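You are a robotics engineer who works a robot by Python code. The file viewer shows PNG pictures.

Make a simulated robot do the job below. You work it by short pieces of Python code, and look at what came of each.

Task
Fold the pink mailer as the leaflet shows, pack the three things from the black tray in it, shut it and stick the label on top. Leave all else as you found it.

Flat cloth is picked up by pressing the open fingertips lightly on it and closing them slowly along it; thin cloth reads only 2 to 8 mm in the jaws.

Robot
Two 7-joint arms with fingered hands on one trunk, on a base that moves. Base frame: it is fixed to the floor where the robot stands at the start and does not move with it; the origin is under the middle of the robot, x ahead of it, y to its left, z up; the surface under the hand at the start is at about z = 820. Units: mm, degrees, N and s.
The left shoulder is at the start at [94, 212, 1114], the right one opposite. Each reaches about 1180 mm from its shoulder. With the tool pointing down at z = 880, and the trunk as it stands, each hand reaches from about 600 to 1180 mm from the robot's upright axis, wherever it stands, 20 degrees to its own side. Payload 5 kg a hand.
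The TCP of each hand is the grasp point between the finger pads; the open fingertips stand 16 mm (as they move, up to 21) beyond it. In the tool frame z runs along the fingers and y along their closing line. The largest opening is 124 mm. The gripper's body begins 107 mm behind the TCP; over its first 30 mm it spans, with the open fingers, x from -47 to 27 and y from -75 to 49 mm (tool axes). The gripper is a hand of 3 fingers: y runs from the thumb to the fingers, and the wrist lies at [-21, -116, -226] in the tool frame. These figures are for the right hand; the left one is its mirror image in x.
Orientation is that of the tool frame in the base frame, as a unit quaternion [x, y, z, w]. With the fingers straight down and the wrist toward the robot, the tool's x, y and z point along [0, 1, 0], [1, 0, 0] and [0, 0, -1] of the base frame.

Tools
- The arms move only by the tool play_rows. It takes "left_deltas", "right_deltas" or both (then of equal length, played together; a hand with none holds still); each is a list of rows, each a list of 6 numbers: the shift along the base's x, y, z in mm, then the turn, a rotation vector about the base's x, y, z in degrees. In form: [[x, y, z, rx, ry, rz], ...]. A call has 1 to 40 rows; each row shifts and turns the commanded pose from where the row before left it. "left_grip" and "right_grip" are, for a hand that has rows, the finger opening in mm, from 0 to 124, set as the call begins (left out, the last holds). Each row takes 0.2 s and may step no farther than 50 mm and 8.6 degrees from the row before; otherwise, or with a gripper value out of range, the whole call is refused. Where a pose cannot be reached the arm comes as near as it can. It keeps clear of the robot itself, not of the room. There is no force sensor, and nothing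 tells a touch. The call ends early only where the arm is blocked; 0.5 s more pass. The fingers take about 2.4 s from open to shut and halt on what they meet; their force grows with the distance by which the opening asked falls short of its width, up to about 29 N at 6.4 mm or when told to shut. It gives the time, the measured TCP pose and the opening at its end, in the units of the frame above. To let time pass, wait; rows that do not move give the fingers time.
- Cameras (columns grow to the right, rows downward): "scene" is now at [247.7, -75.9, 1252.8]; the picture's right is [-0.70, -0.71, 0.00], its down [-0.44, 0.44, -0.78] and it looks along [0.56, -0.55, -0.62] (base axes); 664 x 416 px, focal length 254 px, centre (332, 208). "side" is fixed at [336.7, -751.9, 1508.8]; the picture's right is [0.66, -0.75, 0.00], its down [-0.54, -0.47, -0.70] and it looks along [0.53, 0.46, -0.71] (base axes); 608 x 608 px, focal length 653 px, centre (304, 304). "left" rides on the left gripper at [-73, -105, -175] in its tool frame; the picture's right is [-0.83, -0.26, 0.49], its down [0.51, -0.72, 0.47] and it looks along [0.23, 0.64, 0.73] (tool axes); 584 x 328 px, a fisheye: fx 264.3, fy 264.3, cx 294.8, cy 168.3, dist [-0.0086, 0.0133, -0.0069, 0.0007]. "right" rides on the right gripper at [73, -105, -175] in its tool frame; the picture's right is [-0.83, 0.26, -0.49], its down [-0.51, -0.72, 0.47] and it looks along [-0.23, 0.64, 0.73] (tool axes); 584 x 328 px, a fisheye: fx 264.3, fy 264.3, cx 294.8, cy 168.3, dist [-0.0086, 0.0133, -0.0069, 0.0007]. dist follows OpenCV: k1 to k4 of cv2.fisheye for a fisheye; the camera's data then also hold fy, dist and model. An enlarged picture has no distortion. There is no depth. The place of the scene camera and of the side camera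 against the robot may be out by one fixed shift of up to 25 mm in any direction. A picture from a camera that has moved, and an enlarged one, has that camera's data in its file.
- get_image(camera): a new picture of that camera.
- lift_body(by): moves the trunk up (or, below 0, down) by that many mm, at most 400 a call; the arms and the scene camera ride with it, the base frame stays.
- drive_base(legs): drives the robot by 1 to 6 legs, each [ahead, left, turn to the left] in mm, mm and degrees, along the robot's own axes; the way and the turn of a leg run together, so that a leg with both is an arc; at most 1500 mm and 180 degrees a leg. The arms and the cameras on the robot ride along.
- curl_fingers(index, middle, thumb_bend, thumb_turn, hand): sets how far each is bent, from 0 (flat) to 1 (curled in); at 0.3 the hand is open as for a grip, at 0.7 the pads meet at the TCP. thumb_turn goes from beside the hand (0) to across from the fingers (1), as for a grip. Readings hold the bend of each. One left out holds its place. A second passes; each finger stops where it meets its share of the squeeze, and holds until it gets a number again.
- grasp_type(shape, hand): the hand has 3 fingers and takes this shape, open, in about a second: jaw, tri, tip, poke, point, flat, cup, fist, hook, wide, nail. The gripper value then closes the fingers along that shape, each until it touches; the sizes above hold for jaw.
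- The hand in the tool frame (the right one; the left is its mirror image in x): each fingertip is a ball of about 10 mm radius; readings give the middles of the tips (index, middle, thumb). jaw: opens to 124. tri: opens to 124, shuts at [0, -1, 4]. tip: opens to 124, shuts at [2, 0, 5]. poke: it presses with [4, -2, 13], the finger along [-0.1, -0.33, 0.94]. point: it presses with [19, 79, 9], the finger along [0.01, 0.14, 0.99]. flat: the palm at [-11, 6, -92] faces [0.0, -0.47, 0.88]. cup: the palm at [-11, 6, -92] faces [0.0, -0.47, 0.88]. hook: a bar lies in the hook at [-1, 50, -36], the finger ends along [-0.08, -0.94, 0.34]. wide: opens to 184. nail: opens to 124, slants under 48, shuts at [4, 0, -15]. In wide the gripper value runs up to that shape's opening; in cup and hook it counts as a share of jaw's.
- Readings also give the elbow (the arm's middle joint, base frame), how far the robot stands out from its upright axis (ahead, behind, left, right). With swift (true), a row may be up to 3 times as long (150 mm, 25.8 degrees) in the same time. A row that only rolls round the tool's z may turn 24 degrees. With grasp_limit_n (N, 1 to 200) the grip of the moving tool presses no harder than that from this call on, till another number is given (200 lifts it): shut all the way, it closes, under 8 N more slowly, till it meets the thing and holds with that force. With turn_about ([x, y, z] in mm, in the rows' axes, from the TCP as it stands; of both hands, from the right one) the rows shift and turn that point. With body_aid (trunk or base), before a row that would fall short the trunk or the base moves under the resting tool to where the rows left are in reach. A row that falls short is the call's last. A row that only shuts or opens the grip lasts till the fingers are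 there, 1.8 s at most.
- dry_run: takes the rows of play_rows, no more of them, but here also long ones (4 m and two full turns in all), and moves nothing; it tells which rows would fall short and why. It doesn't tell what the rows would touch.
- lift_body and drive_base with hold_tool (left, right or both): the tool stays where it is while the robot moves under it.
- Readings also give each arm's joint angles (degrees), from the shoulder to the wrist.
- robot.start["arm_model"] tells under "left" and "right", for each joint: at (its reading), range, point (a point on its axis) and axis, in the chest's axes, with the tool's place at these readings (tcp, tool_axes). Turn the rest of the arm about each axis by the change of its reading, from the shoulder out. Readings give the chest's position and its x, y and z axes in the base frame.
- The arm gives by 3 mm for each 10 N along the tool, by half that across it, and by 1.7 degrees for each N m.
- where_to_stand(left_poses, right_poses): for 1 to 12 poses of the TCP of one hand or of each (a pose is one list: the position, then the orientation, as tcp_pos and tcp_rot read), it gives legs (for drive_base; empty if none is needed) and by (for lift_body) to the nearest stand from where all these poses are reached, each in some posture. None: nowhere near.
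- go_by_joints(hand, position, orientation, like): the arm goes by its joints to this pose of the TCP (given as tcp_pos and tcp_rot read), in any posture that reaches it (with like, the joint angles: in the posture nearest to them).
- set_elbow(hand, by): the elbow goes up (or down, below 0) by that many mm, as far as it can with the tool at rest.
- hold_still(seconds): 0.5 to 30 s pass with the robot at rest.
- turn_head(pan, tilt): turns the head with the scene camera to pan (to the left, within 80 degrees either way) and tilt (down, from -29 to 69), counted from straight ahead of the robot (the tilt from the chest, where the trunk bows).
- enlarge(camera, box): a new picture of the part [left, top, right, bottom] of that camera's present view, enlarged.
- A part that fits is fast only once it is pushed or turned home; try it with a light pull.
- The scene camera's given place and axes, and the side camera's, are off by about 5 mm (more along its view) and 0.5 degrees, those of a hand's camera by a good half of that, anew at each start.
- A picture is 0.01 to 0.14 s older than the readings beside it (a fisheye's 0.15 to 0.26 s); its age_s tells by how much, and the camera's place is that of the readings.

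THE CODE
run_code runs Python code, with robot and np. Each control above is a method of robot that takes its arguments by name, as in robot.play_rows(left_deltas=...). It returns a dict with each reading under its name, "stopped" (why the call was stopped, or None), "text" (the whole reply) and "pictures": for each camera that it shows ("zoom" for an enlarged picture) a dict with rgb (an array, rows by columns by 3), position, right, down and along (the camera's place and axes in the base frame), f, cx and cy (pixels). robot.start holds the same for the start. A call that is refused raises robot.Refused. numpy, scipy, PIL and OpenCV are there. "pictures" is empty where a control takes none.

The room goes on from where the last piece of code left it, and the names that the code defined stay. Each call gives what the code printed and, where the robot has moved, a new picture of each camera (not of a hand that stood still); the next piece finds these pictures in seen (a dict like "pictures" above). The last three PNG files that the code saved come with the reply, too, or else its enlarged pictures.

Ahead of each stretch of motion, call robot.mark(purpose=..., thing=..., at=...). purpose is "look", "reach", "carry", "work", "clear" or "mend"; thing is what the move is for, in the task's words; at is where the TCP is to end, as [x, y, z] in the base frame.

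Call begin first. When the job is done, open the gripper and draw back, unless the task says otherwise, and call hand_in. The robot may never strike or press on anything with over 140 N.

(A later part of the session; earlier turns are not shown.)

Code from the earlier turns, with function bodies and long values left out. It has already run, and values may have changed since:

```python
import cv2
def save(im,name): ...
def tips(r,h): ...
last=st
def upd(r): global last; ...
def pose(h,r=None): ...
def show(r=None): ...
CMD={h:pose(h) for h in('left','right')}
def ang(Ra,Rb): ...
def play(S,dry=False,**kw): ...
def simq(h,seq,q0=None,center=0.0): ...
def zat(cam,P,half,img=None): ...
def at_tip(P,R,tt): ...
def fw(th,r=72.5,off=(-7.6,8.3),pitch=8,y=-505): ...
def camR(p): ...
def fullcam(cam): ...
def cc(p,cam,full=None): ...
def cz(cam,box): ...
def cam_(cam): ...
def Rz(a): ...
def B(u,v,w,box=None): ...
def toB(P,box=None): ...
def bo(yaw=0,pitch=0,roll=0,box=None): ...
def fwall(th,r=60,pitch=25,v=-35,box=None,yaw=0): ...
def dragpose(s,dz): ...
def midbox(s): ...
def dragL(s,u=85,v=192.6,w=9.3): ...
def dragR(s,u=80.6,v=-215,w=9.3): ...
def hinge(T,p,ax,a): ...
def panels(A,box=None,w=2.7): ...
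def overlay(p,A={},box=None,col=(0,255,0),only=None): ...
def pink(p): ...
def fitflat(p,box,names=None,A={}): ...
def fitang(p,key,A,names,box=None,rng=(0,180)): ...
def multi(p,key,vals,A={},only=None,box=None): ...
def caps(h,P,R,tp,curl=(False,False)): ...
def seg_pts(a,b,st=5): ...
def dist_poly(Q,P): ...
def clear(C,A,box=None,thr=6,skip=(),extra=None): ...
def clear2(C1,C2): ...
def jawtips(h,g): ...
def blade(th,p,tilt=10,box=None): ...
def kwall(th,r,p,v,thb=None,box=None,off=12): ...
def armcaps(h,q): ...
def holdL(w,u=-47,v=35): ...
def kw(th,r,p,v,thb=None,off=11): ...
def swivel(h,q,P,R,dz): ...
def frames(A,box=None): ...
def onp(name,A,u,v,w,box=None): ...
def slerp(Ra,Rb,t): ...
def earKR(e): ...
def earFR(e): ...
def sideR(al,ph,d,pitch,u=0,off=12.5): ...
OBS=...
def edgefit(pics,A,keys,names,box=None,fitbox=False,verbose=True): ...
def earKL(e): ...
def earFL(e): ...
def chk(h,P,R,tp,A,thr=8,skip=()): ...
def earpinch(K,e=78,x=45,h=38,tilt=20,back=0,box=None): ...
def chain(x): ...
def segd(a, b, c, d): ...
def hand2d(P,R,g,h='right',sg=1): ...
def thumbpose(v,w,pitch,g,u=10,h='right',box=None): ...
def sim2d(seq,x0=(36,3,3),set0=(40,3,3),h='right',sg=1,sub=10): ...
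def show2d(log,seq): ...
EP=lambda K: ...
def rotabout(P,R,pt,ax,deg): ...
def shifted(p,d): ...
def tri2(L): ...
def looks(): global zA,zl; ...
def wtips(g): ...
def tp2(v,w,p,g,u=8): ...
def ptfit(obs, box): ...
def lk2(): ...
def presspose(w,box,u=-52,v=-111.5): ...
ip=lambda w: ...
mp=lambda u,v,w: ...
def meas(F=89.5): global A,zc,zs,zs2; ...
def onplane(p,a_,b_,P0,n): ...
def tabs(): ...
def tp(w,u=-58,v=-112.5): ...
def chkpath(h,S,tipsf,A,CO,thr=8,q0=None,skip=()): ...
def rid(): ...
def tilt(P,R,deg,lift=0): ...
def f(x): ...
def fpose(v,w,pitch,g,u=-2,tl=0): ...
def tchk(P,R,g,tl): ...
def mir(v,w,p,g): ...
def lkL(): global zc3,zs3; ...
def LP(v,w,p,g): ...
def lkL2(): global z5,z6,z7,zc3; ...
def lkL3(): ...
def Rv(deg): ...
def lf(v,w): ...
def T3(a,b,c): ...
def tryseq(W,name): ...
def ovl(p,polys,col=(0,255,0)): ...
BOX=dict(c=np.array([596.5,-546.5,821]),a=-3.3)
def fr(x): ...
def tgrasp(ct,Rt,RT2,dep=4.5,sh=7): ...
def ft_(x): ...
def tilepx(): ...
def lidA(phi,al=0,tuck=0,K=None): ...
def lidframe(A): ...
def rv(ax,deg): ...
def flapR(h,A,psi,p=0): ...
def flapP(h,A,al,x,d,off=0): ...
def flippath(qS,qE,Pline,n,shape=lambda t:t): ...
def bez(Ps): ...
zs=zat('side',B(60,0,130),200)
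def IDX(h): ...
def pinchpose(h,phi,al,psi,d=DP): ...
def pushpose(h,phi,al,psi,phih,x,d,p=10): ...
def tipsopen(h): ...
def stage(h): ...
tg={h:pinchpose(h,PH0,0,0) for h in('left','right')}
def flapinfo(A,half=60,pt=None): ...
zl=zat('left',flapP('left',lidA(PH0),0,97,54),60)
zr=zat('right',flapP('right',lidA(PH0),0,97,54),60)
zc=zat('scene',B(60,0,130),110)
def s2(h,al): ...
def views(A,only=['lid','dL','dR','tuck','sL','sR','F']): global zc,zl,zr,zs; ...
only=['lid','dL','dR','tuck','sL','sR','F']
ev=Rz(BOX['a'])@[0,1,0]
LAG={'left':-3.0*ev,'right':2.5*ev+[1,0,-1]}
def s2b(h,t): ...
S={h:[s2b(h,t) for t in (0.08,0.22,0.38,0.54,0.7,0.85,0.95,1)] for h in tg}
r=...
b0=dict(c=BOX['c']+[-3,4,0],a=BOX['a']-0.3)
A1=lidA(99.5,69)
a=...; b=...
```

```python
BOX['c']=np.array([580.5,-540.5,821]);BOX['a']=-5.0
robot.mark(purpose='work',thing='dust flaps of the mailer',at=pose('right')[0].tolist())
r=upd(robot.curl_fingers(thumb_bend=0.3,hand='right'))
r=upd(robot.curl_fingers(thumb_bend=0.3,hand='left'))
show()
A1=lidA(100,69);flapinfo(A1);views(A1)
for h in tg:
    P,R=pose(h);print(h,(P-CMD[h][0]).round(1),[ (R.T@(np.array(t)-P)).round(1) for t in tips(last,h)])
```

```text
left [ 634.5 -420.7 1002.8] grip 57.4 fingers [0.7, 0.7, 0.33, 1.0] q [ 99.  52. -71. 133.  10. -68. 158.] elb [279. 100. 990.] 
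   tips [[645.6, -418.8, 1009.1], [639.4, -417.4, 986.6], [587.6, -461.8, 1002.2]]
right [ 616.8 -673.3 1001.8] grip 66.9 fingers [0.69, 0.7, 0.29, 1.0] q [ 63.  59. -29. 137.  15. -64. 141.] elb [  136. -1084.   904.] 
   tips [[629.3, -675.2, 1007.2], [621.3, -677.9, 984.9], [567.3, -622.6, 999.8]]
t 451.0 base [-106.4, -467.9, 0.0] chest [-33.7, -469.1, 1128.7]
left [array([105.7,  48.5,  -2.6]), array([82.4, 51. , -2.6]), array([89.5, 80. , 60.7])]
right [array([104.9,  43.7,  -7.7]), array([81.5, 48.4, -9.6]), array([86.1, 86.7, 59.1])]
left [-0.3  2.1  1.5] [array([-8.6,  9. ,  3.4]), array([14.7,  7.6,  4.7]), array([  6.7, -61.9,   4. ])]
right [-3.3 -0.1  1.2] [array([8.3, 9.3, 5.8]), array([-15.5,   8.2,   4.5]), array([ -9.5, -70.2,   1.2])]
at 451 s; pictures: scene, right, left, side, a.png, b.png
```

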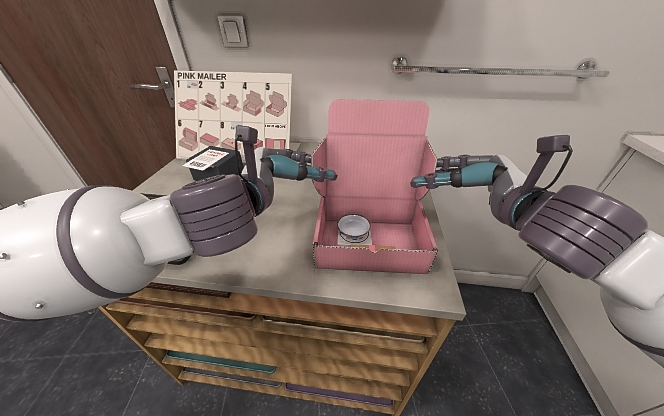

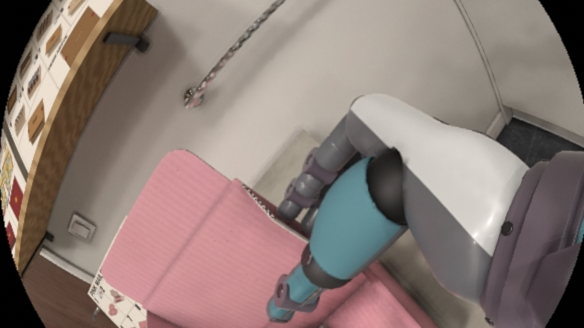

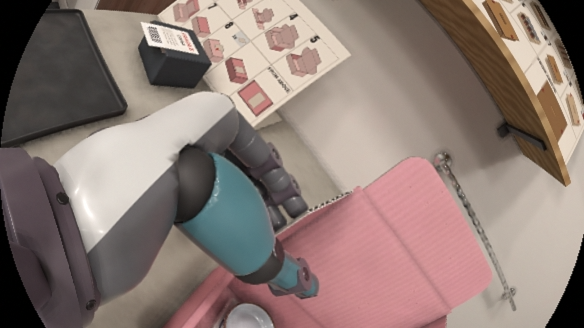

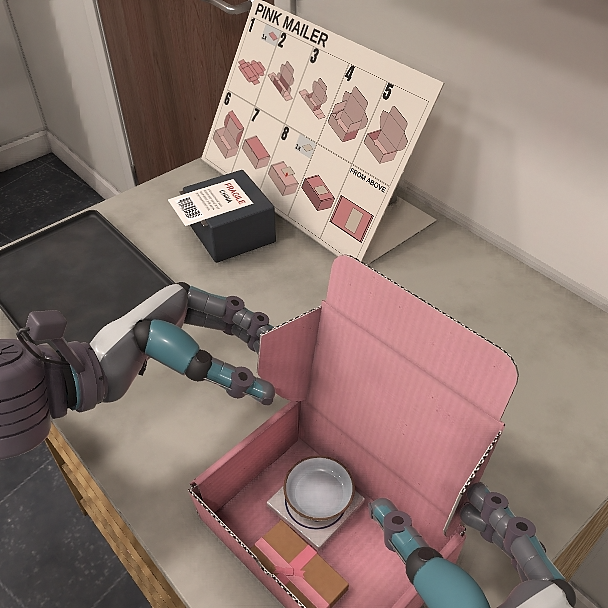

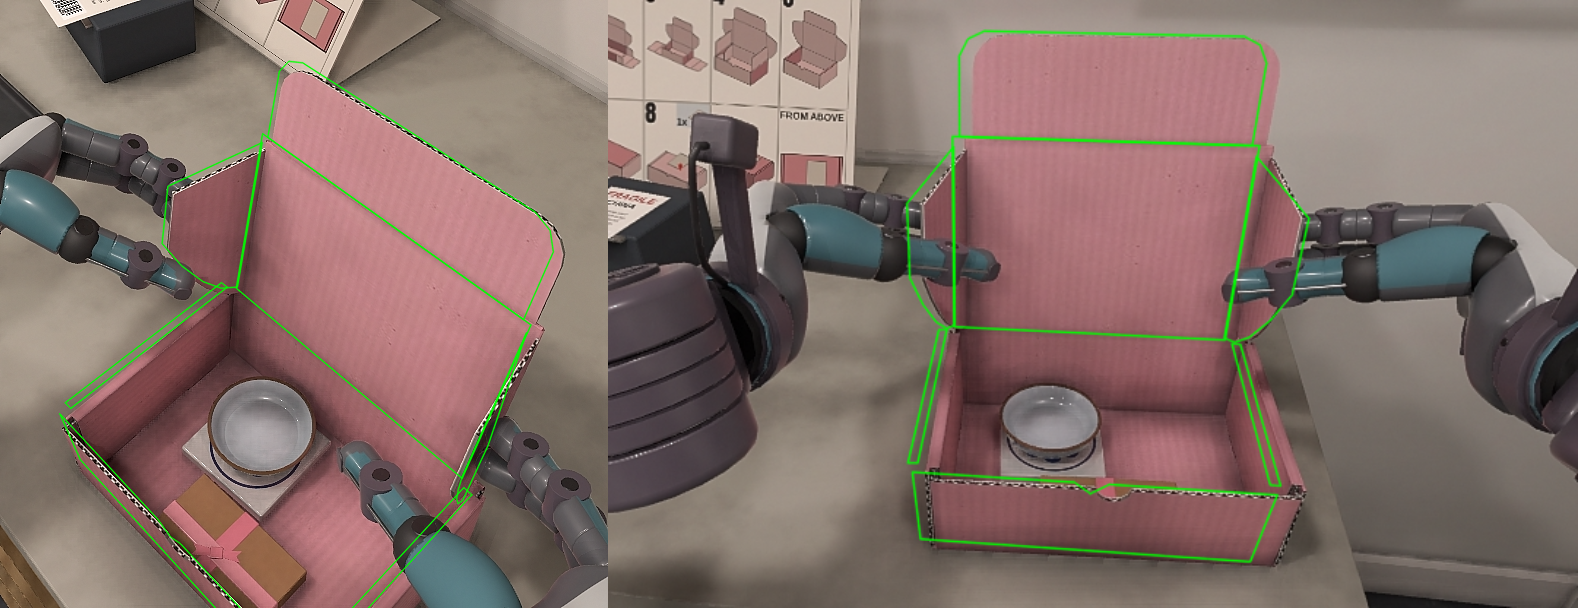

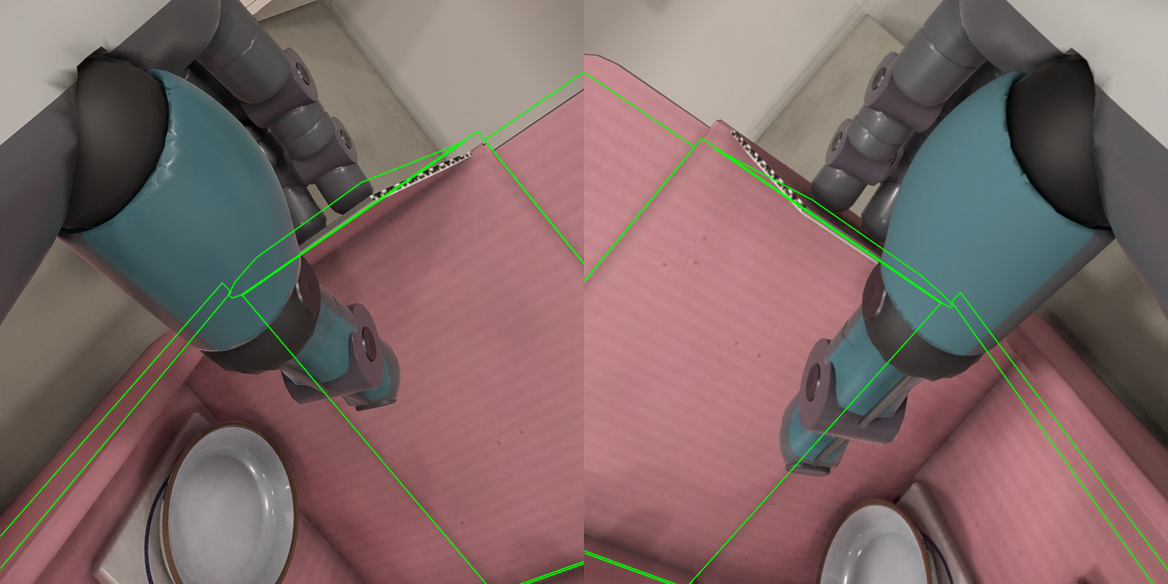

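```python
b0=dict(c=np.array([580.,-550.5,821]),a=-3.8)
A1={**lidA(100,78),'dR':85}
for pics in([zs],[zc],[zs,zl,zr]):
    a,b=edgefit(pics,A1,['lid','dL','dR'],['lid','tuck','dL','dR','F','oL','oR'],box=b0,fitbox=True)
zs=zat('side',B(40,0,130),200);zc=zat('scene',B(40,0,130),100)
zl=cz('left',[130,140,420,328]);zr=cz('right',[170,140,460,328])
save(np.hstack([overlay(zs,a,b,only=only),cv2.resize(overlay(zc,a,b,only=only),(970,608))]),'a.png')
save(np.hstack([overlay(z,a,b,only=only) for z in(zl,zr)]),'b.png')
save(np.hstack([z['rgb'] for z in(zl,zr)]),'c.png')
```

```text
{'lid': np.float64(-6.7), 'dL': np.float64(76.8), 'dR': np.float64(84.0)} {'c': array([ 578.8, -548.4,  821. ]), 'a': np.float64(-3.1937781782663905)}
{'lid': np.float64(-4.7), 'dL': np.float64(72.0), 'dR': np.float64(85.5)} {'c': array([ 580.5, -551.7,  821. ]), 'a': np.float64(-3.6371199734937467)}
{'lid': np.float64(-7.0), 'dL': np.float64(73.9), 'dR': np.float64(84.7)} {'c': array([ 578.1, -549.2,  821. ]), 'a': np.float64(-3.7933170000033485)}
at 451 s; pictures: a.png, b.png, c.png
```

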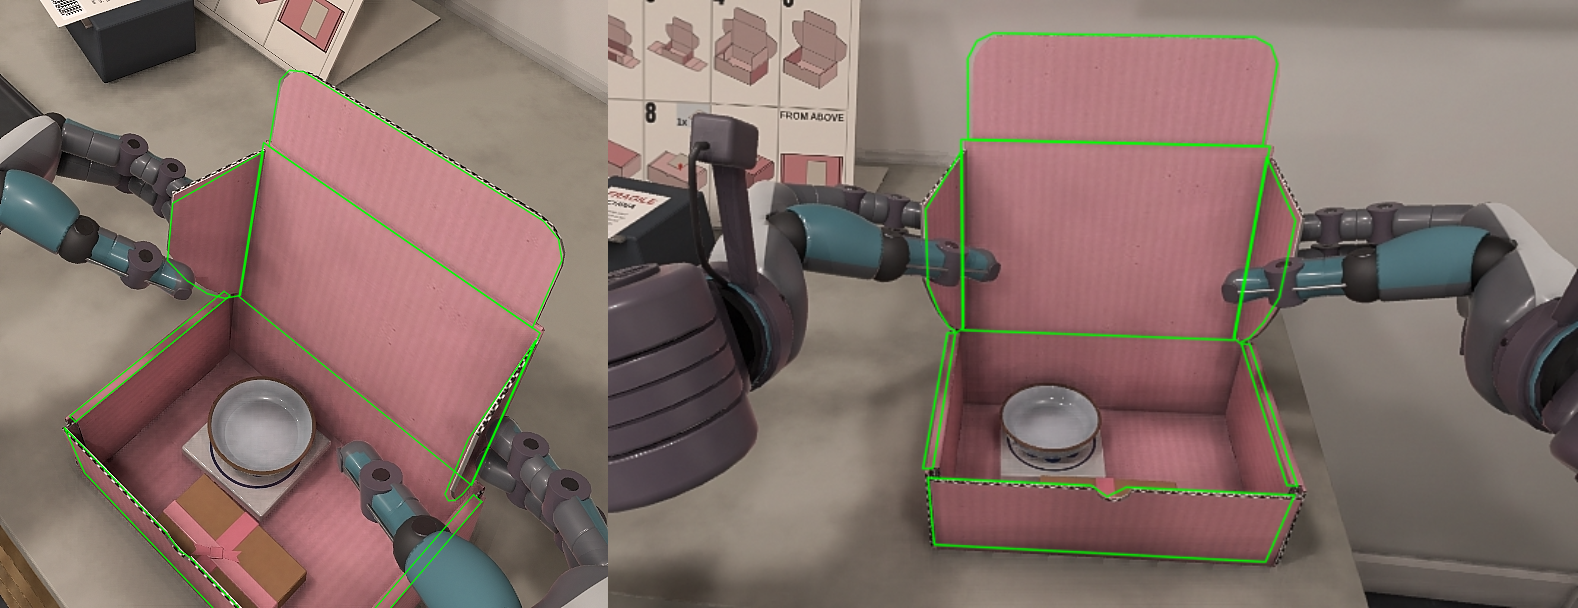

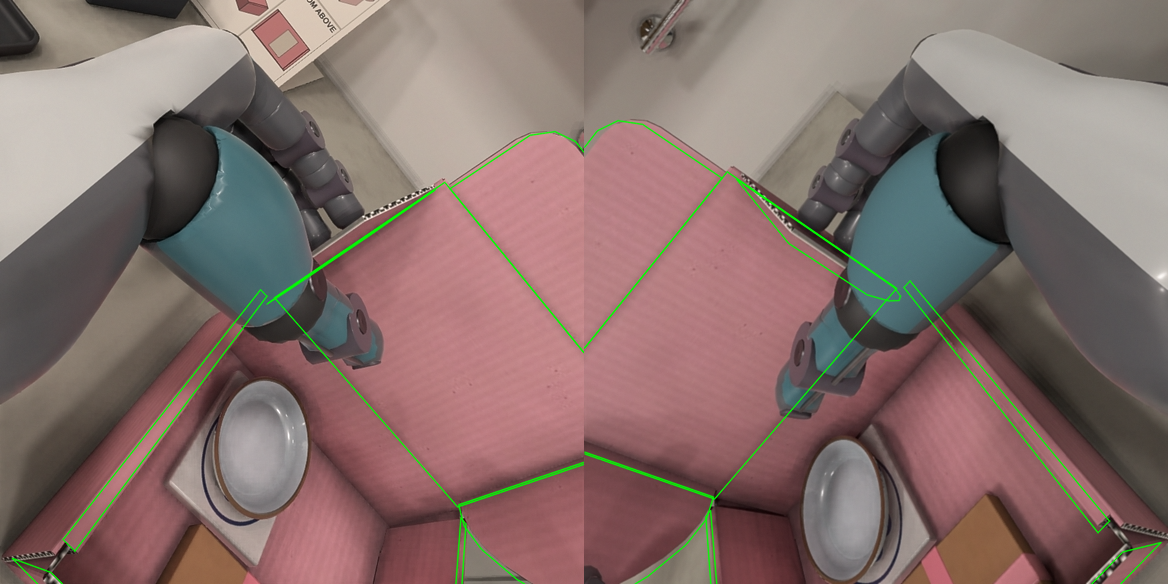

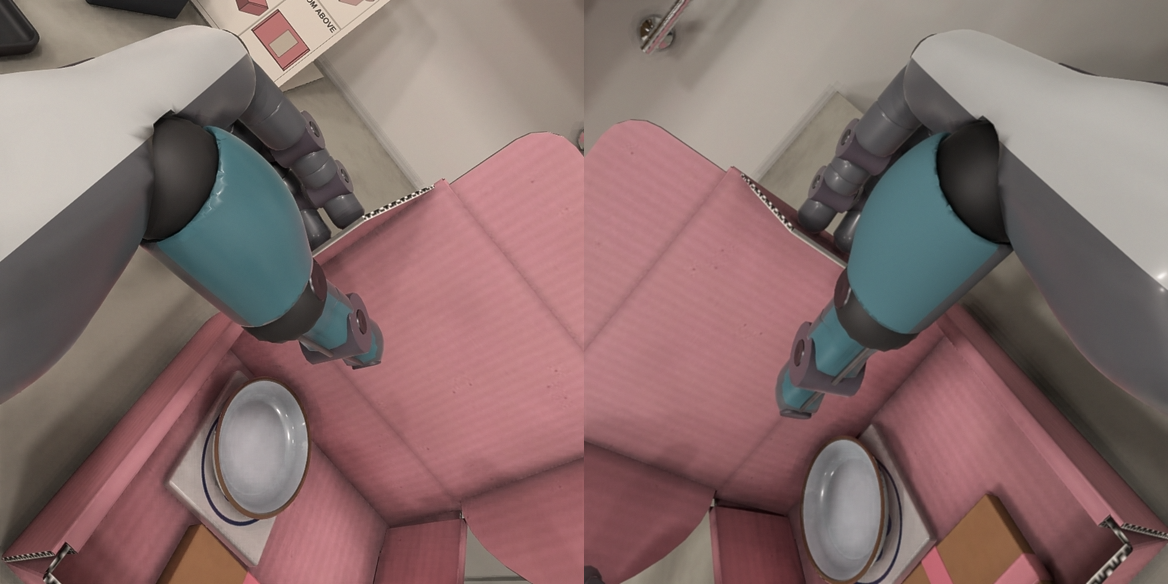

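```python
BOX['c']=np.array([579.,-550.,821]);BOX['a']=-3.6
ev=Rz(BOX['a'])@[0,1,0];eu=Rz(BOX['a'])@[1,0,0]
A1={**lidA(99,73),'dR':82};flapinfo(A1)
TT={h:[pose(h)[1].T@(np.array(t)-pose(h)[0]) for t in tips(last,h)] for h in tg}
def pushpose(h,phi,al,psi,phih,x,d,p=10,off=9.5):
    return at_tip(flapP(h,lidA(phi,al),al,x,d,off),flapR(h,lidA(phih),psi,p),TT[h][0])
AL0={'left':73,'right':82};D0={'left':47.5,'right':45};X0={'left':105.7,'right':104.9}
def s4(h,t):
    P,R=pushpose(h,99-3*t,AL0[h]+(98-AL0[h])*t,43-28*t,99-3*t,X0[h]+(104-X0[h])*t,D0[h]+(40-D0[h])*t,10+10*t)
    return P+LG[h],R
LG={h:np.zeros(3) for h in tg}
for h in tg: print(h,(s4(h,0)[0]-pose(h)[0]).round(1),(s4(h,0)[0]-CMD[h][0]).round(1),round(ang(s4(h,0)[1],CMD[h][1]),1))
LG={'left':-1.5*ev+[0,0,-1.0],'right':0.8*ev+[1.5,0,-1.0]}
def s5(h,t):
    P,R=pushpose(h,96-52*t,98,15-5*t,96-8*t,104-3*min(1,t*3),40,20);return P+LG[h],R
for h in tg:
    seq=[s4(h,t) for t in np.linspace(0.125,1,8)]+[s5(h,t) for t in np.linspace(0.1,1,10)]
    AS=[{**lidA(99-3*t,73+25*t),'dR':82+16*t} for t in np.linspace(0.125,1,8)]+[lidA(96-52*t,98) for t in np.linspace(0.1,1,10)]
    for i,((P,R),(q,e,m,el),A) in enumerate(zip(seq,simq(h,seq,center=0.0),AS)):
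        C=caps(h,P,R,TT[h])+armcaps(h,q)
        if i%2:print(i,toB(P).round(),q.round(),round(e,1),round(m),el.round(),clear(C,A,thr=9,extra=OBS))
r=play({h:[s4(h,t) for t in np.linspace(0.125,1,8)]+[s5(h,t) for t in np.linspace(0.1,1,10)] for h in tg},dry=True)
```

```text
left [array([107.1,  45.1, -15.5]), array([ 83.9,  48. , -15.7]), array([91.6, 82.6, 44.6])]
right [array([105.1,  40.1,  -9.2]), array([ 81.9,  44.8, -11.8]), array([87.7, 96. , 47.7])]
left [-4.6 -4.9 -0.6] [-4.9 -2.8  0.9] 0.0
right [-4.9 -0.6  0.7] [-8.2 -0.7  1.8] 0.0
1 [ 41. 122. 180.] [101.  54. -71. 132.  15. -60. 153.] 0.0 12 [ 268.  111. 1003.] {'indextip-dL': -3, 'middletip-dL': -2}
3 [ 39. 119. 179.] [103.  56. -72. 130.  22. -50. 147.] 0.0 14 [ 258.  123. 1018.] {'indextip-dL': -3, 'middletip-dL': 0}
5 [ 39. 116. 178.] [106.  58. -75. 128.  30. -41. 139.] 0.0 16 [ 253.  130. 1035.] {'indextip-dL': -3, 'middletip-dL': 2}
7 [ 39. 113. 177.] [110.  59. -79. 124.  40. -33. 128.] 0.0 20 [ 252.  135. 1055.] {'indextip-dL': -3, 'middletip-dL': 3}
9 [ 20. 113. 168.] [108.  60. -78. 127.  36. -32. 130.] 0.0 17 [ 240.  142. 1046.] {'indextip-dL': -3, 'middletip-dL': 4}
11 [  4. 113. 156.] [105.  62. -78. 128.  31. -30. 131.] 0.0 16 [ 227.  147. 1036.] {'indextip-dL': -3, 'middletip-dL': 4}
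13 [-11. 113. 143.] [101.  63. -77. 130.  26. -28. 132.] 0.0 14 [ 216.  152. 1026.] {'indextip-dL': -3, 'middletip-dL': 5}
15 [-22. 114. 127.] [ 98.  63. -76. 130.  21. -26. 133.] 0.0 14 [ 205.  155. 1013.] {'indextip-dL': -3, 'middletip-dL': 5}
17 [-31. 114. 109.] [ 94.  64. -74. 130.  16. -24. 134.] 0.0 14 [ 196.  156. 1000.] {'indextip-dL': -3, 'middletip-oL': 6, 'middletip-sL': 4, 'middletip-iL': 5, 'middletip-dL': 6}
1 [  41. -119.  180.] [ 64.  64. -29. 135.  24. -55. 137.] 0.0 9 [  120. -1102.   934.] {'indextip-dR': -3, 'middletip-dR': 2}
3 [  40. -118.  180.] [ 65.  68. -30. 133.  33. -46. 130.] 0.0 11 [  112. -1116.   962.] {'indextip-dR': -3, 'middletip-dR': 3}
5 [  40. -117.  179.] [ 69.  71. -34. 129.  44. -38. 119.] 0.0 15 [  108. -1125.   987.] {'indextip-dR': -3, 'middletip-dR': 5}
7 [  40. -116.  178.] [ 74.  72. -39. 126.  58. -33. 104.] 0.0 18 [  111. -1130.  1006.] {'indextip-dR': -3, 'middletip-dR': 6}
9 [  21. -116.  169.] [ 71.  75. -38. 128.  55. -29. 106.] 0.0 16 [   93. -1136.  1014.] {'indextip-dR': -3, 'middletip-dR': 7}
11 [   5. -116.  157.] [ 67.  77. -37. 129.  51. -25. 108.] 0.0 15 [   78. -1141.  1020.] {'indextip-dR': -3, 'middletip-dR': 7}
13 [ -10. -116.  144.] [ 63.  78. -36. 131.  46. -21. 111.] 0.0 13 [   65. -1144.  1024.] {'indextip-dR': -3, 'middletip-dR': 8}
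15 [ -22. -116.  128.] [ 58.  79. -35. 131.  40. -17. 114.] 0.0 13 [   55. -1146.  1024.] {'indextip-dR': -3, 'middletip-dR': 8}
17 [ -30. -116.  110.] [ 52.  78. -32. 131.  34. -14. 116.] 0.0 13 [   47. -1146.  1017.] {'indextip-dR': -3, 'middletip-oR': 6, 'middletip-sR': 5, 'middletip-iR': 7, 'middletip-dR': 9}
every row is in reach
left fingertips at the last pose, as now bent (base frame): [[564.0, -439.0, 937.0], [564.0, -432.0, 915.0], [494.0, -441.0, 920.0]]
right fingertips at the last pose, as now bent (base frame): [[550.0, -657.0, 938.0], [548.0, -665.0, 915.0], [471.0, -648.0, 920.0]]
at 451 s; pictures: scene, side
```

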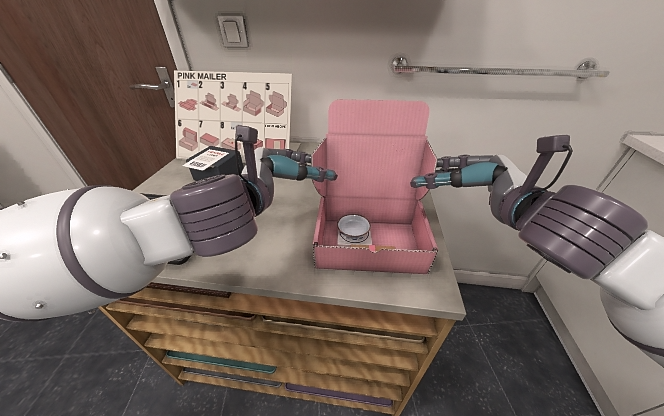

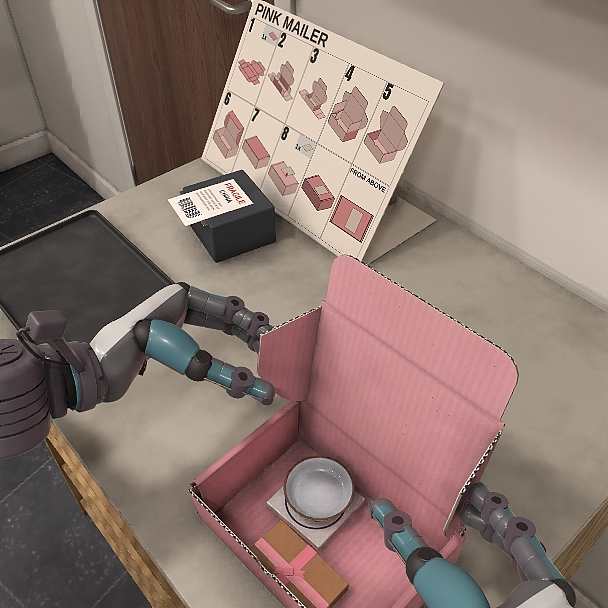

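```python
AL0={'left':66.5,'right':82};D0={'left':46.5,'right':40.2};X0={'left':107,'right':105.1};D1={'left':38,'right':35.5}
def s4(h,t):
    P,R=pushpose(h,99-3*t,AL0[h]+(98-AL0[h])*t,43-28*t,99-3*t,X0[h]+(104.5-X0[h])*t,D0[h]+(D1[h]-D0[h])*t,10+10*t)
    return P+LG[h],R
LG={'left':np.array([0.3,-2.0,-1.3]),'right':np.array([2.5,0.6,-1.2])}
for h in tg: print(h,(s4(h,0)[0]-CMD[h][0]).round(1))
S={h:[s4(h,t) for t in (0.06,0.18,0.33,0.5,0.67,0.82,0.94,1)] for h in tg}
robot.mark(purpose='work',thing='dust flaps of the mailer',at=S['right'][-1][0].tolist())
r=play(S);show()
A1=lidA(96,98);flapinfo(A1);views(A1)
```

```text
left [-0.4 -0.8  0.2]
right [-0.9  0.3  0.1]
left at [ 627.9 -438.   999.1] err [0.7 2.1 0.9] rot err 0.6 grip 68.7
right at [ 614.4 -668.6 1001.4] err [-2.2  0.3  2.1] rot err 0.5 grip 69.0
left [ 627.9 -438.   999.1] grip 68.7 fingers [0.7, 0.7, 0.33, 1.0] q [107.  59. -75. 124.  41. -33. 126.] elb [ 249.  135. 1036.] 
   tips [[639.8, -443.3, 1003.1], [633.0, -435.8, 982.7], [555.6, -449.9, 997.5]]
right [ 614.4 -668.6 1001.4] grip 69.0 fingers [0.68, 0.7, 0.33, 1.0] q [ 74.  72. -38. 126.  58. -33. 104.] elb [  112. -1130.  1004.] 
   tips [[626.7, -664.3, 1005.7], [620.2, -672.1, 984.6], [545.1, -647.3, 999.6]]
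t 453.2 base [-106.5, -467.9, 0.0] chest [-32.4, -469.2, 1126.0]
left [array([102.5,  35.7,  -8.3]), array([ 81.4,  39.8, -16. ]), array([ 88.2, 119.1,  -8.1])]
right [array([105.2,  35.1,  -9. ]), array([ 83.6,  37.7, -17.6]), array([ 90.4, 117.3,  -8.6])]
at 453 s; pictures: scene, right, left, side, a.png, b.png
```

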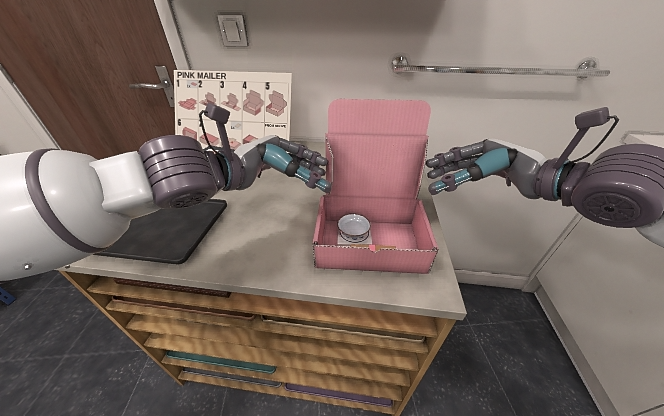

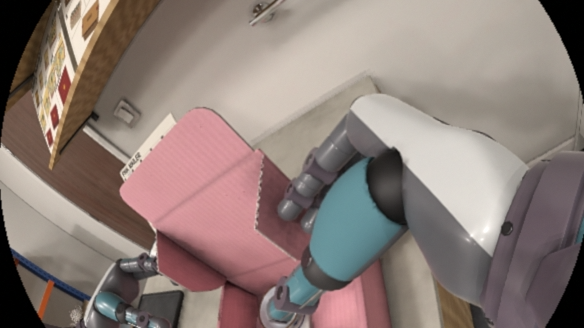

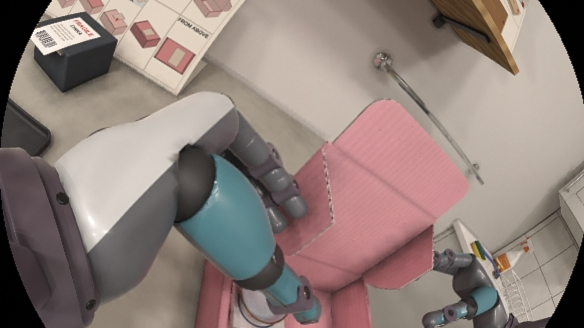

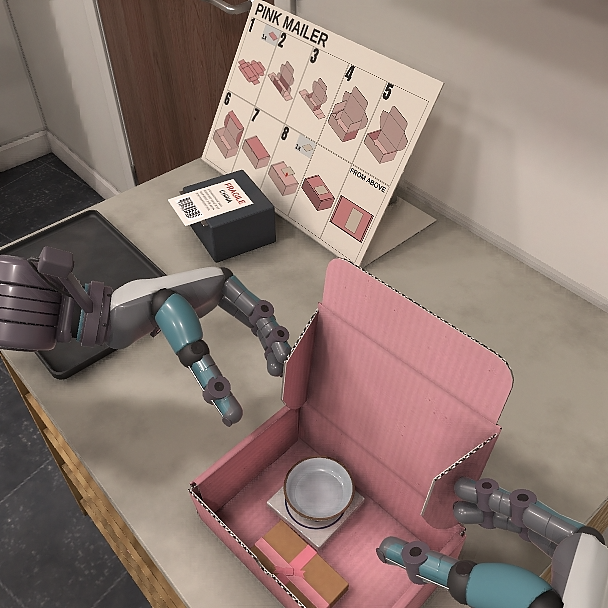

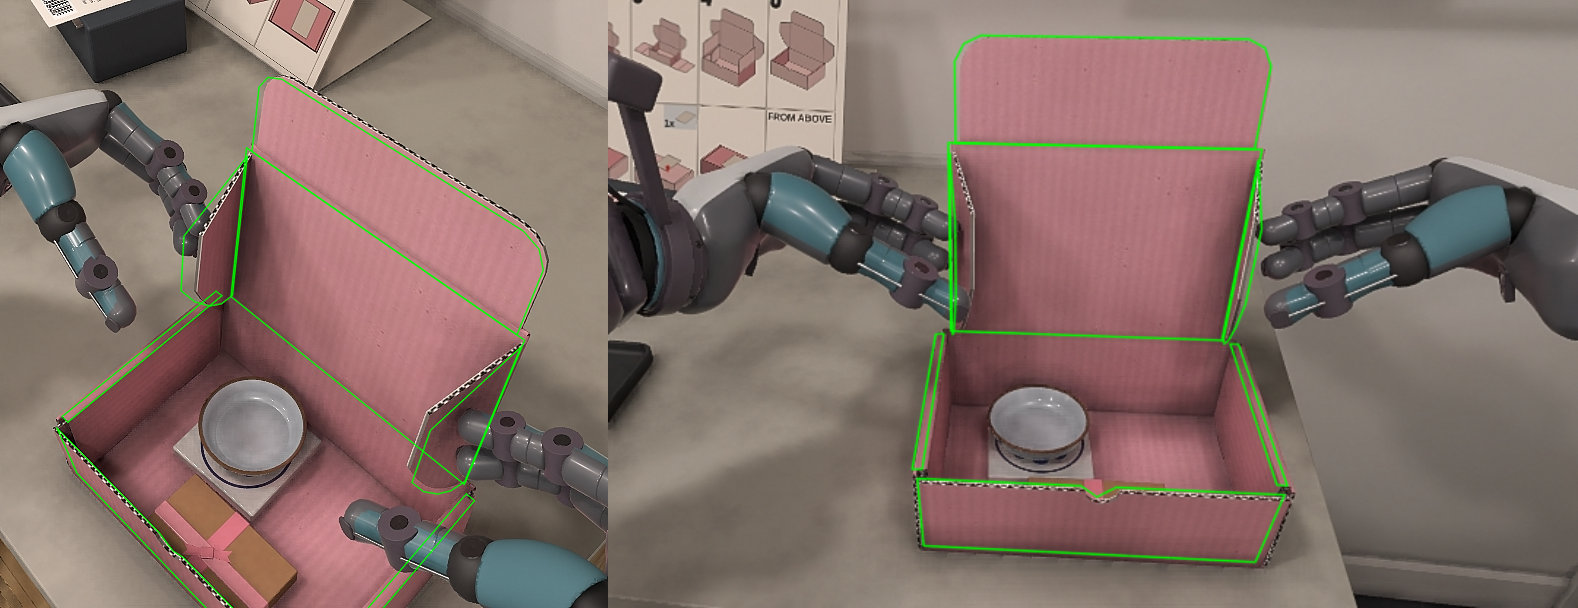

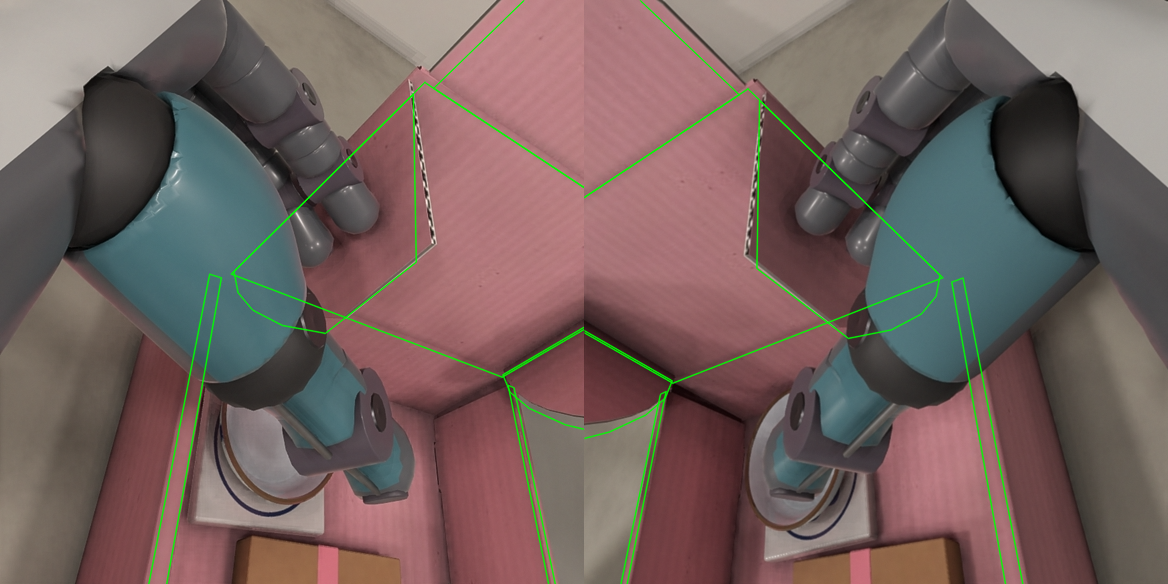

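```python
A1={**lidA(98,110),'dR':105}
save(np.hstack([overlay(zs,A1,only=only),cv2.resize(overlay(zc,A1,only=only),(970,608))]),'a.png')
save(np.hstack([overlay(z,A1,only=only) for z in(zl,zr)]),'b.png')
flapinfo(A1)
TT={h:[pose(h)[1].T@(np.array(t)-pose(h)[0]) for t in tips(last,h)] for h in tg};print(TT)
```

```text
left [array([101.2,  36.5, -16.8]), array([ 79.9,  38.2, -24.9]), array([ 84. , 117.6, -33.7])]
right [array([103.8,  37.2, -14.2]), array([ 82.1,  38. , -22.8]), array([ 86.3, 118.3, -23.7])]
{'left': [array([-7.4, 10.2,  5.2]), array([15.2,  7. ,  4.6]), array([  9. , -72.7,   0.8])], 'right': [array([7.8, 9.8, 5.6]), array([-15.5,   8.2,   4.5]), array([ -9. , -71.9,   1. ])]}
at 453 s; pictures: a.png, b.png
```

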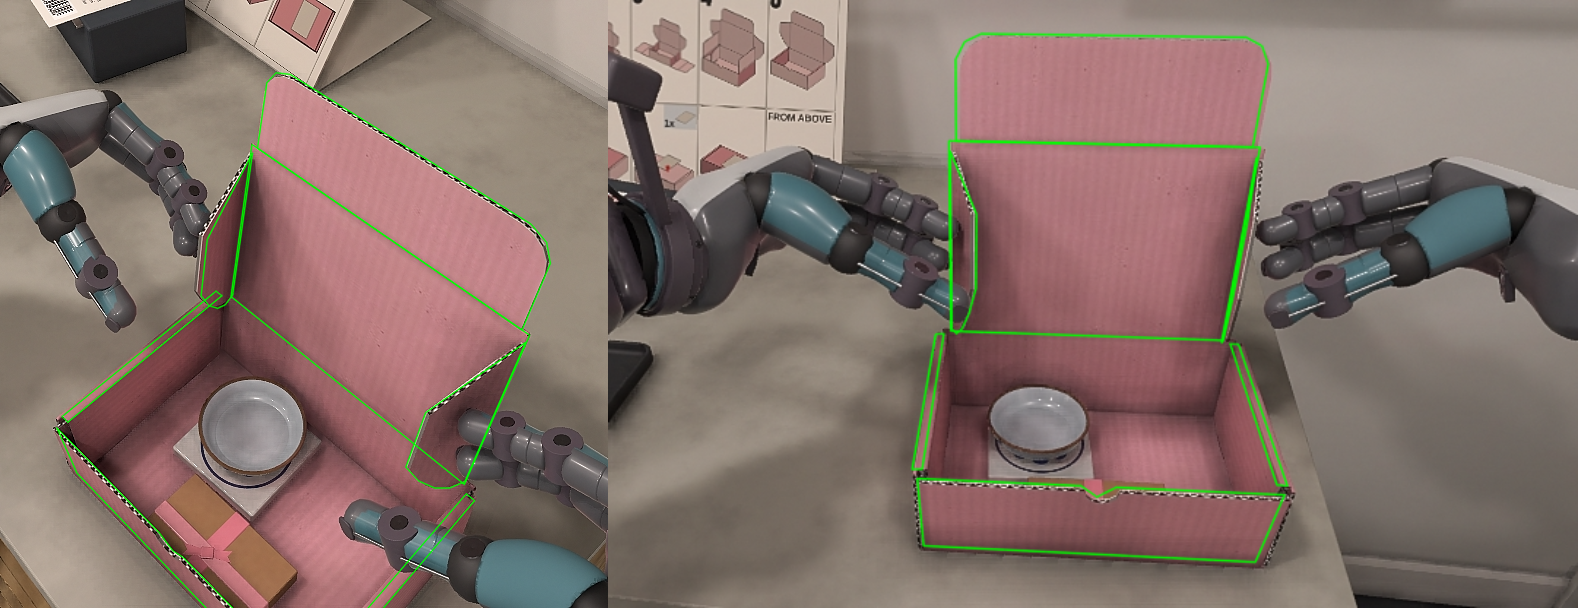

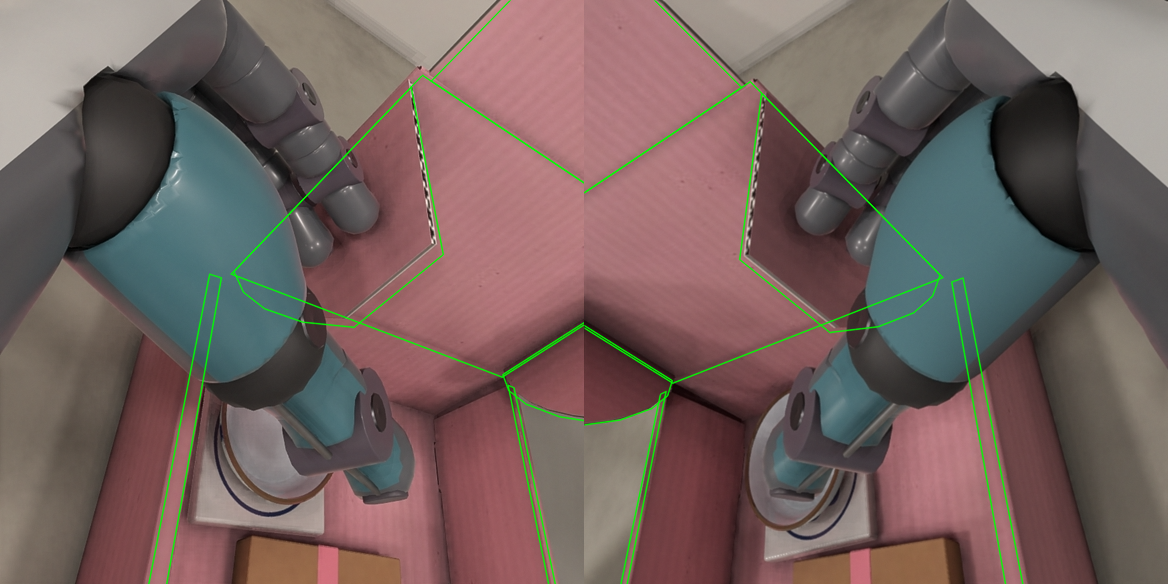

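```python
H,_,_,_=lidframe(lidA(98))
C0={h:(CMD[h][0].copy(),CMD[h][1].copy()) for h in tg}
def drag(h,dphi):
    P,R=C0[h];t=P+R@TT[h][0];s=1 if h=='left' else -1
    Q=rv(ev,-dphi);t2=H+Q@(t-H);rad=(t2-H)-ev*((t2-H)@ev);rad/=np.linalg.norm(rad)
    t2=t2-rad*3*min(1,dphi/15)+s*ev*1.5*min(1,dphi/30)
    R2=rv([0,0,1],-s*0.10*dphi)@rv(ev,-0.15*dphi)@R
    return at_tip(t2,R2,TT[h][0])
for h in tg:
    for dp in (30,52,56):
        P,R=drag(h,dp);print(h,dp,toB(P+R@TT[h][0]).round(),(Rz(-BOX['a'])@R[:,2]).round(2),clear(caps(h,P,R,TT[h]),lidA(98-dp,103),thr=10))
r=play({h:[drag(h,dp) for dp in range(4,57,4)] for h in tg},dry=True)
```

```text
left 30 [  7. 110. 152.] [ 0.2 -0.9 -0.3] {'indextip-dL': 0}
left 52 [-16. 110. 119.] [ 0.2 -0.9 -0.3] {'indextip-dL': 0, 'middletip-oL': 10, 'middletip-sL': 9, 'middletip-iL': 10}
left 56 [-19. 110. 112.] [ 0.2 -0.9 -0.3] {'indextip-dL': 0, 'middletip-eFL': 9, 'middletip-oL': 3, 'middletip-sL': 2, 'middletip-iL': 3}
right 30 [   9. -113.  155.] [ 0.2  0.9 -0.3] {'indextip-dR': 2}
right 52 [ -15. -113.  123.] [ 0.2  0.9 -0.3] {'indextip-dR': 2}
right 56 [ -18. -113.  116.] [ 0.2  0.9 -0.3] {'indextip-dR': 2, 'middletip-oR': 6, 'middletip-sR': 6, 'middletip-iR': 8}
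every row is in reach
left fingertips at the last pose, as now bent (base frame): [[567.0, -438.0, 934.0], [564.0, -431.0, 912.0], [485.0, -437.0, 916.0]]
right fingertips at the last pose, as now bent (base frame): [[553.0, -659.0, 938.0], [550.0, -668.0, 916.0], [471.0, -651.0, 920.0]]
at 453 s; pictures: scene, side
```

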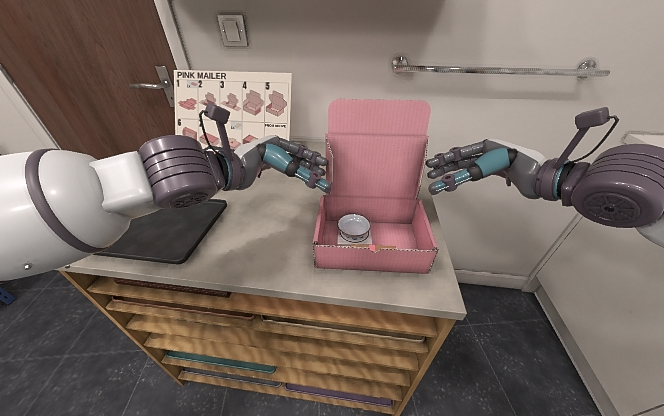

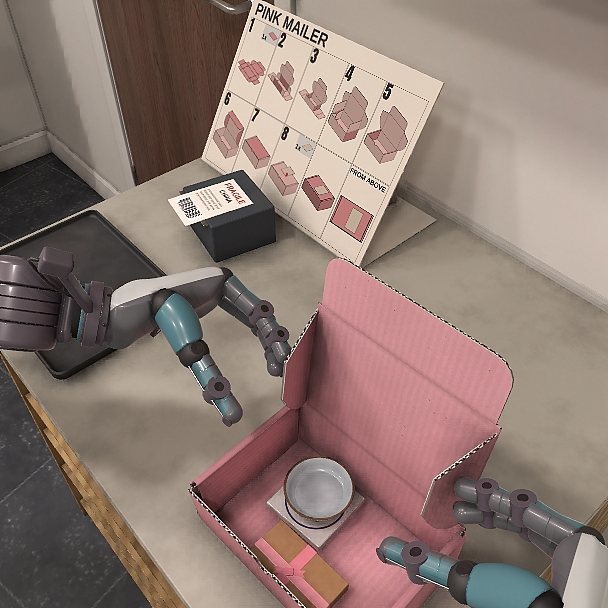

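```python
robot.mark(purpose='work',thing='lid of the mailer',at=drag('right',52)[0].tolist())
r=play({h:[drag(h,dp) for dp in (1.5,5,10,15,20,25,28.5,30)] for h in tg});show()
A1={**lidA(68,105),'dR':102};flapinfo(A1);views(A1)
```

```text
left at [ 581.6 -433.6  968.1] err [0.4 1.5 0.1] rot err 0.3 grip 66.6
right at [ 567.5 -666.8  971.9] err [-1.7  1.2  1.3] rot err 0.5 grip 68.0
left [ 581.6 -433.6  968.1] grip 66.6 fingers [0.7, 0.7, 0.34, 1.0] q [ 99.  62. -73. 129.  31. -28. 128.] elb [ 215.  150. 1016.] 
   tips [[592.9, -439.5, 973.0], [588.0, -431.7, 952.1], [512.2, -442.3, 960.1]]
right [ 567.5 -666.8  971.9] grip 68.0 fingers [0.68, 0.7, 0.33, 1.0] q [ 64.  78. -37. 130.  48. -22. 110.] elb [   71. -1144.  1027.] 
   tips [[579.2, -661.9, 977.1], [574.7, -670.0, 955.6], [498.1, -649.8, 964.7]]
t 455.4 base [-106.5, -467.9, 0.0] chest [-32.6, -469.2, 1126.7]
left [array([ 97.4,  36.6, -14.1]), array([ 80. ,  47.1, -24.6]), array([115.6, 115.3, -27. ])]
right [array([101. ,  35.4, -12.2]), array([ 82.6,  45.1, -22.9]), array([120.1, 115.5, -22.1])]
at 455 s; pictures: scene, right, left, side, a.png, b.png
```

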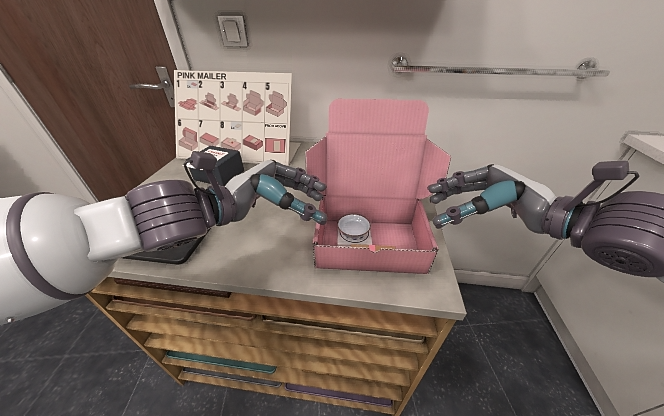

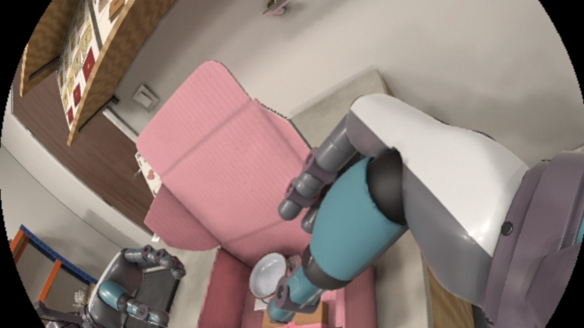

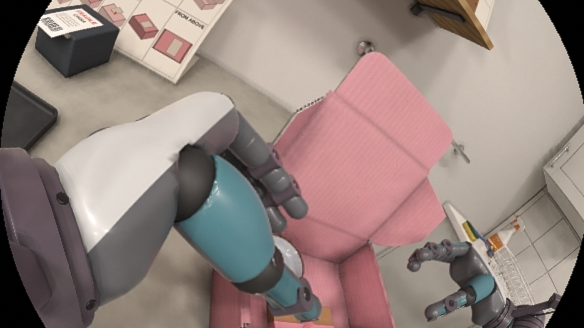

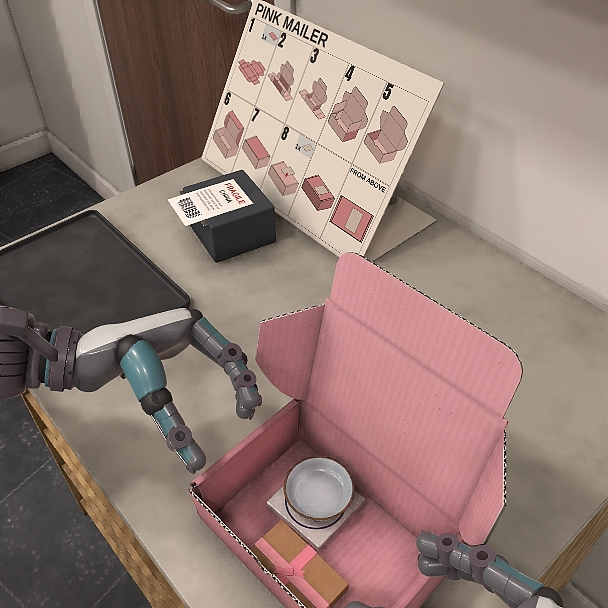

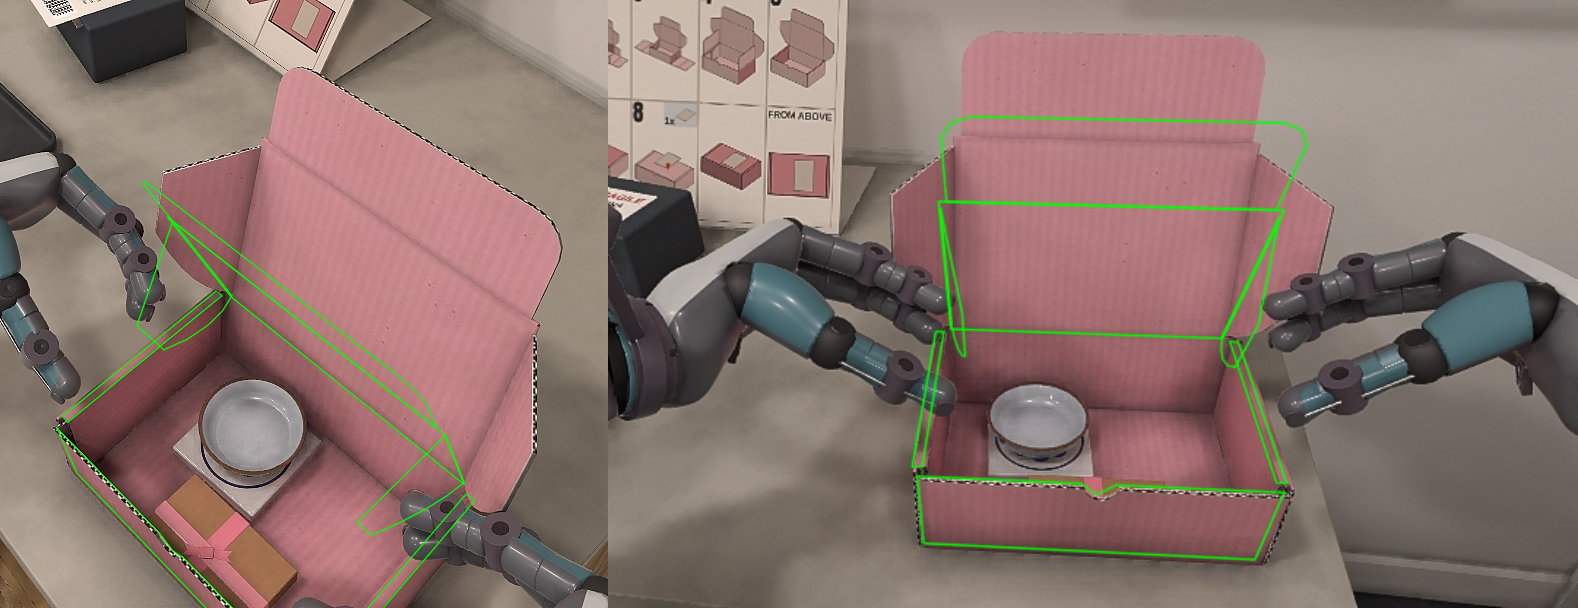

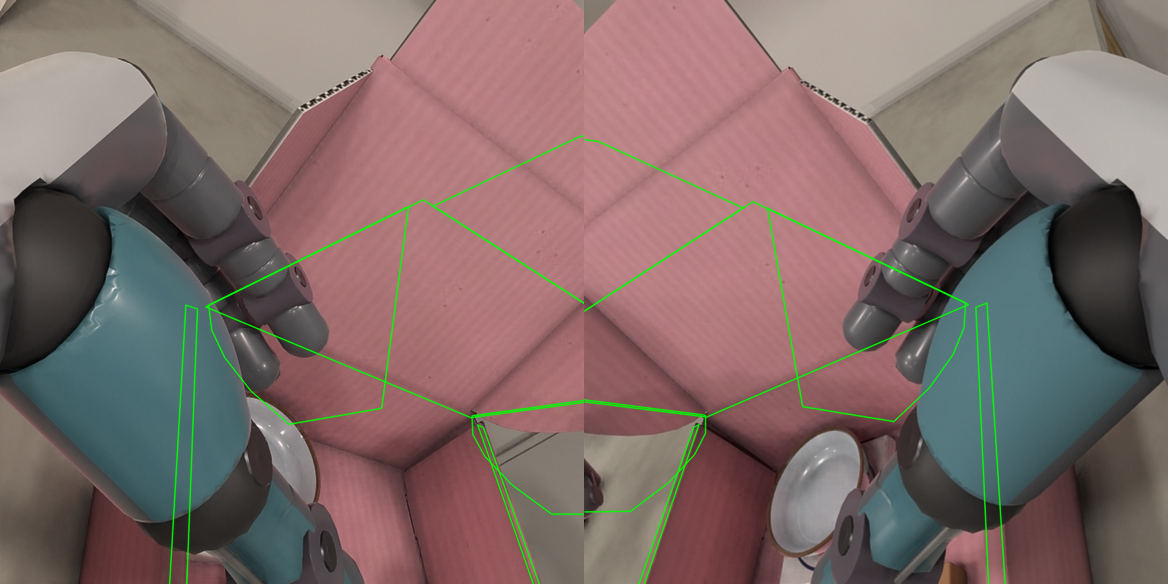

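```python
A1={**lidA(102,53),'dR':51}
for pics in([zs],[zc],[zl,zr],[zs,zl,zr]):
    a,b=edgefit(pics,A1,['lid','dL','dR'],['lid','tuck','dL','dR','F','oL','oR'],box=BOX,fitbox=False)
save(np.hstack([overlay(zs,a,b,only=only),cv2.resize(overlay(zc,a,b,only=only),(970,608))]),'a.png')
save(np.hstack([overlay(z,a,b,only=only) for z in(zl,zr)]),'b.png')
```

```text
{'lid': np.float64(-8.6), 'dL': np.float64(53.1), 'dR': np.float64(55.8)} {'c': array([ 579., -550.,  821.]), 'a': -3.6}
{'lid': np.float64(-8.0), 'dL': np.float64(59.3), 'dR': np.float64(53.1)} {'c': array([ 579., -550.,  821.]), 'a': -3.6}
{'lid': np.float64(-11.9), 'dL': np.float64(53.8), 'dR': np.float64(56.4)} {'c': array([ 579., -550.,  821.]), 'a': -3.6}
{'lid': np.float64(-8.7), 'dL': np.float64(51.7), 'dR': np.float64(54.7)} {'c': array([ 579., -550.,  821.]), 'a': -3.6}
at 455 s; pictures: a.png, b.png
```

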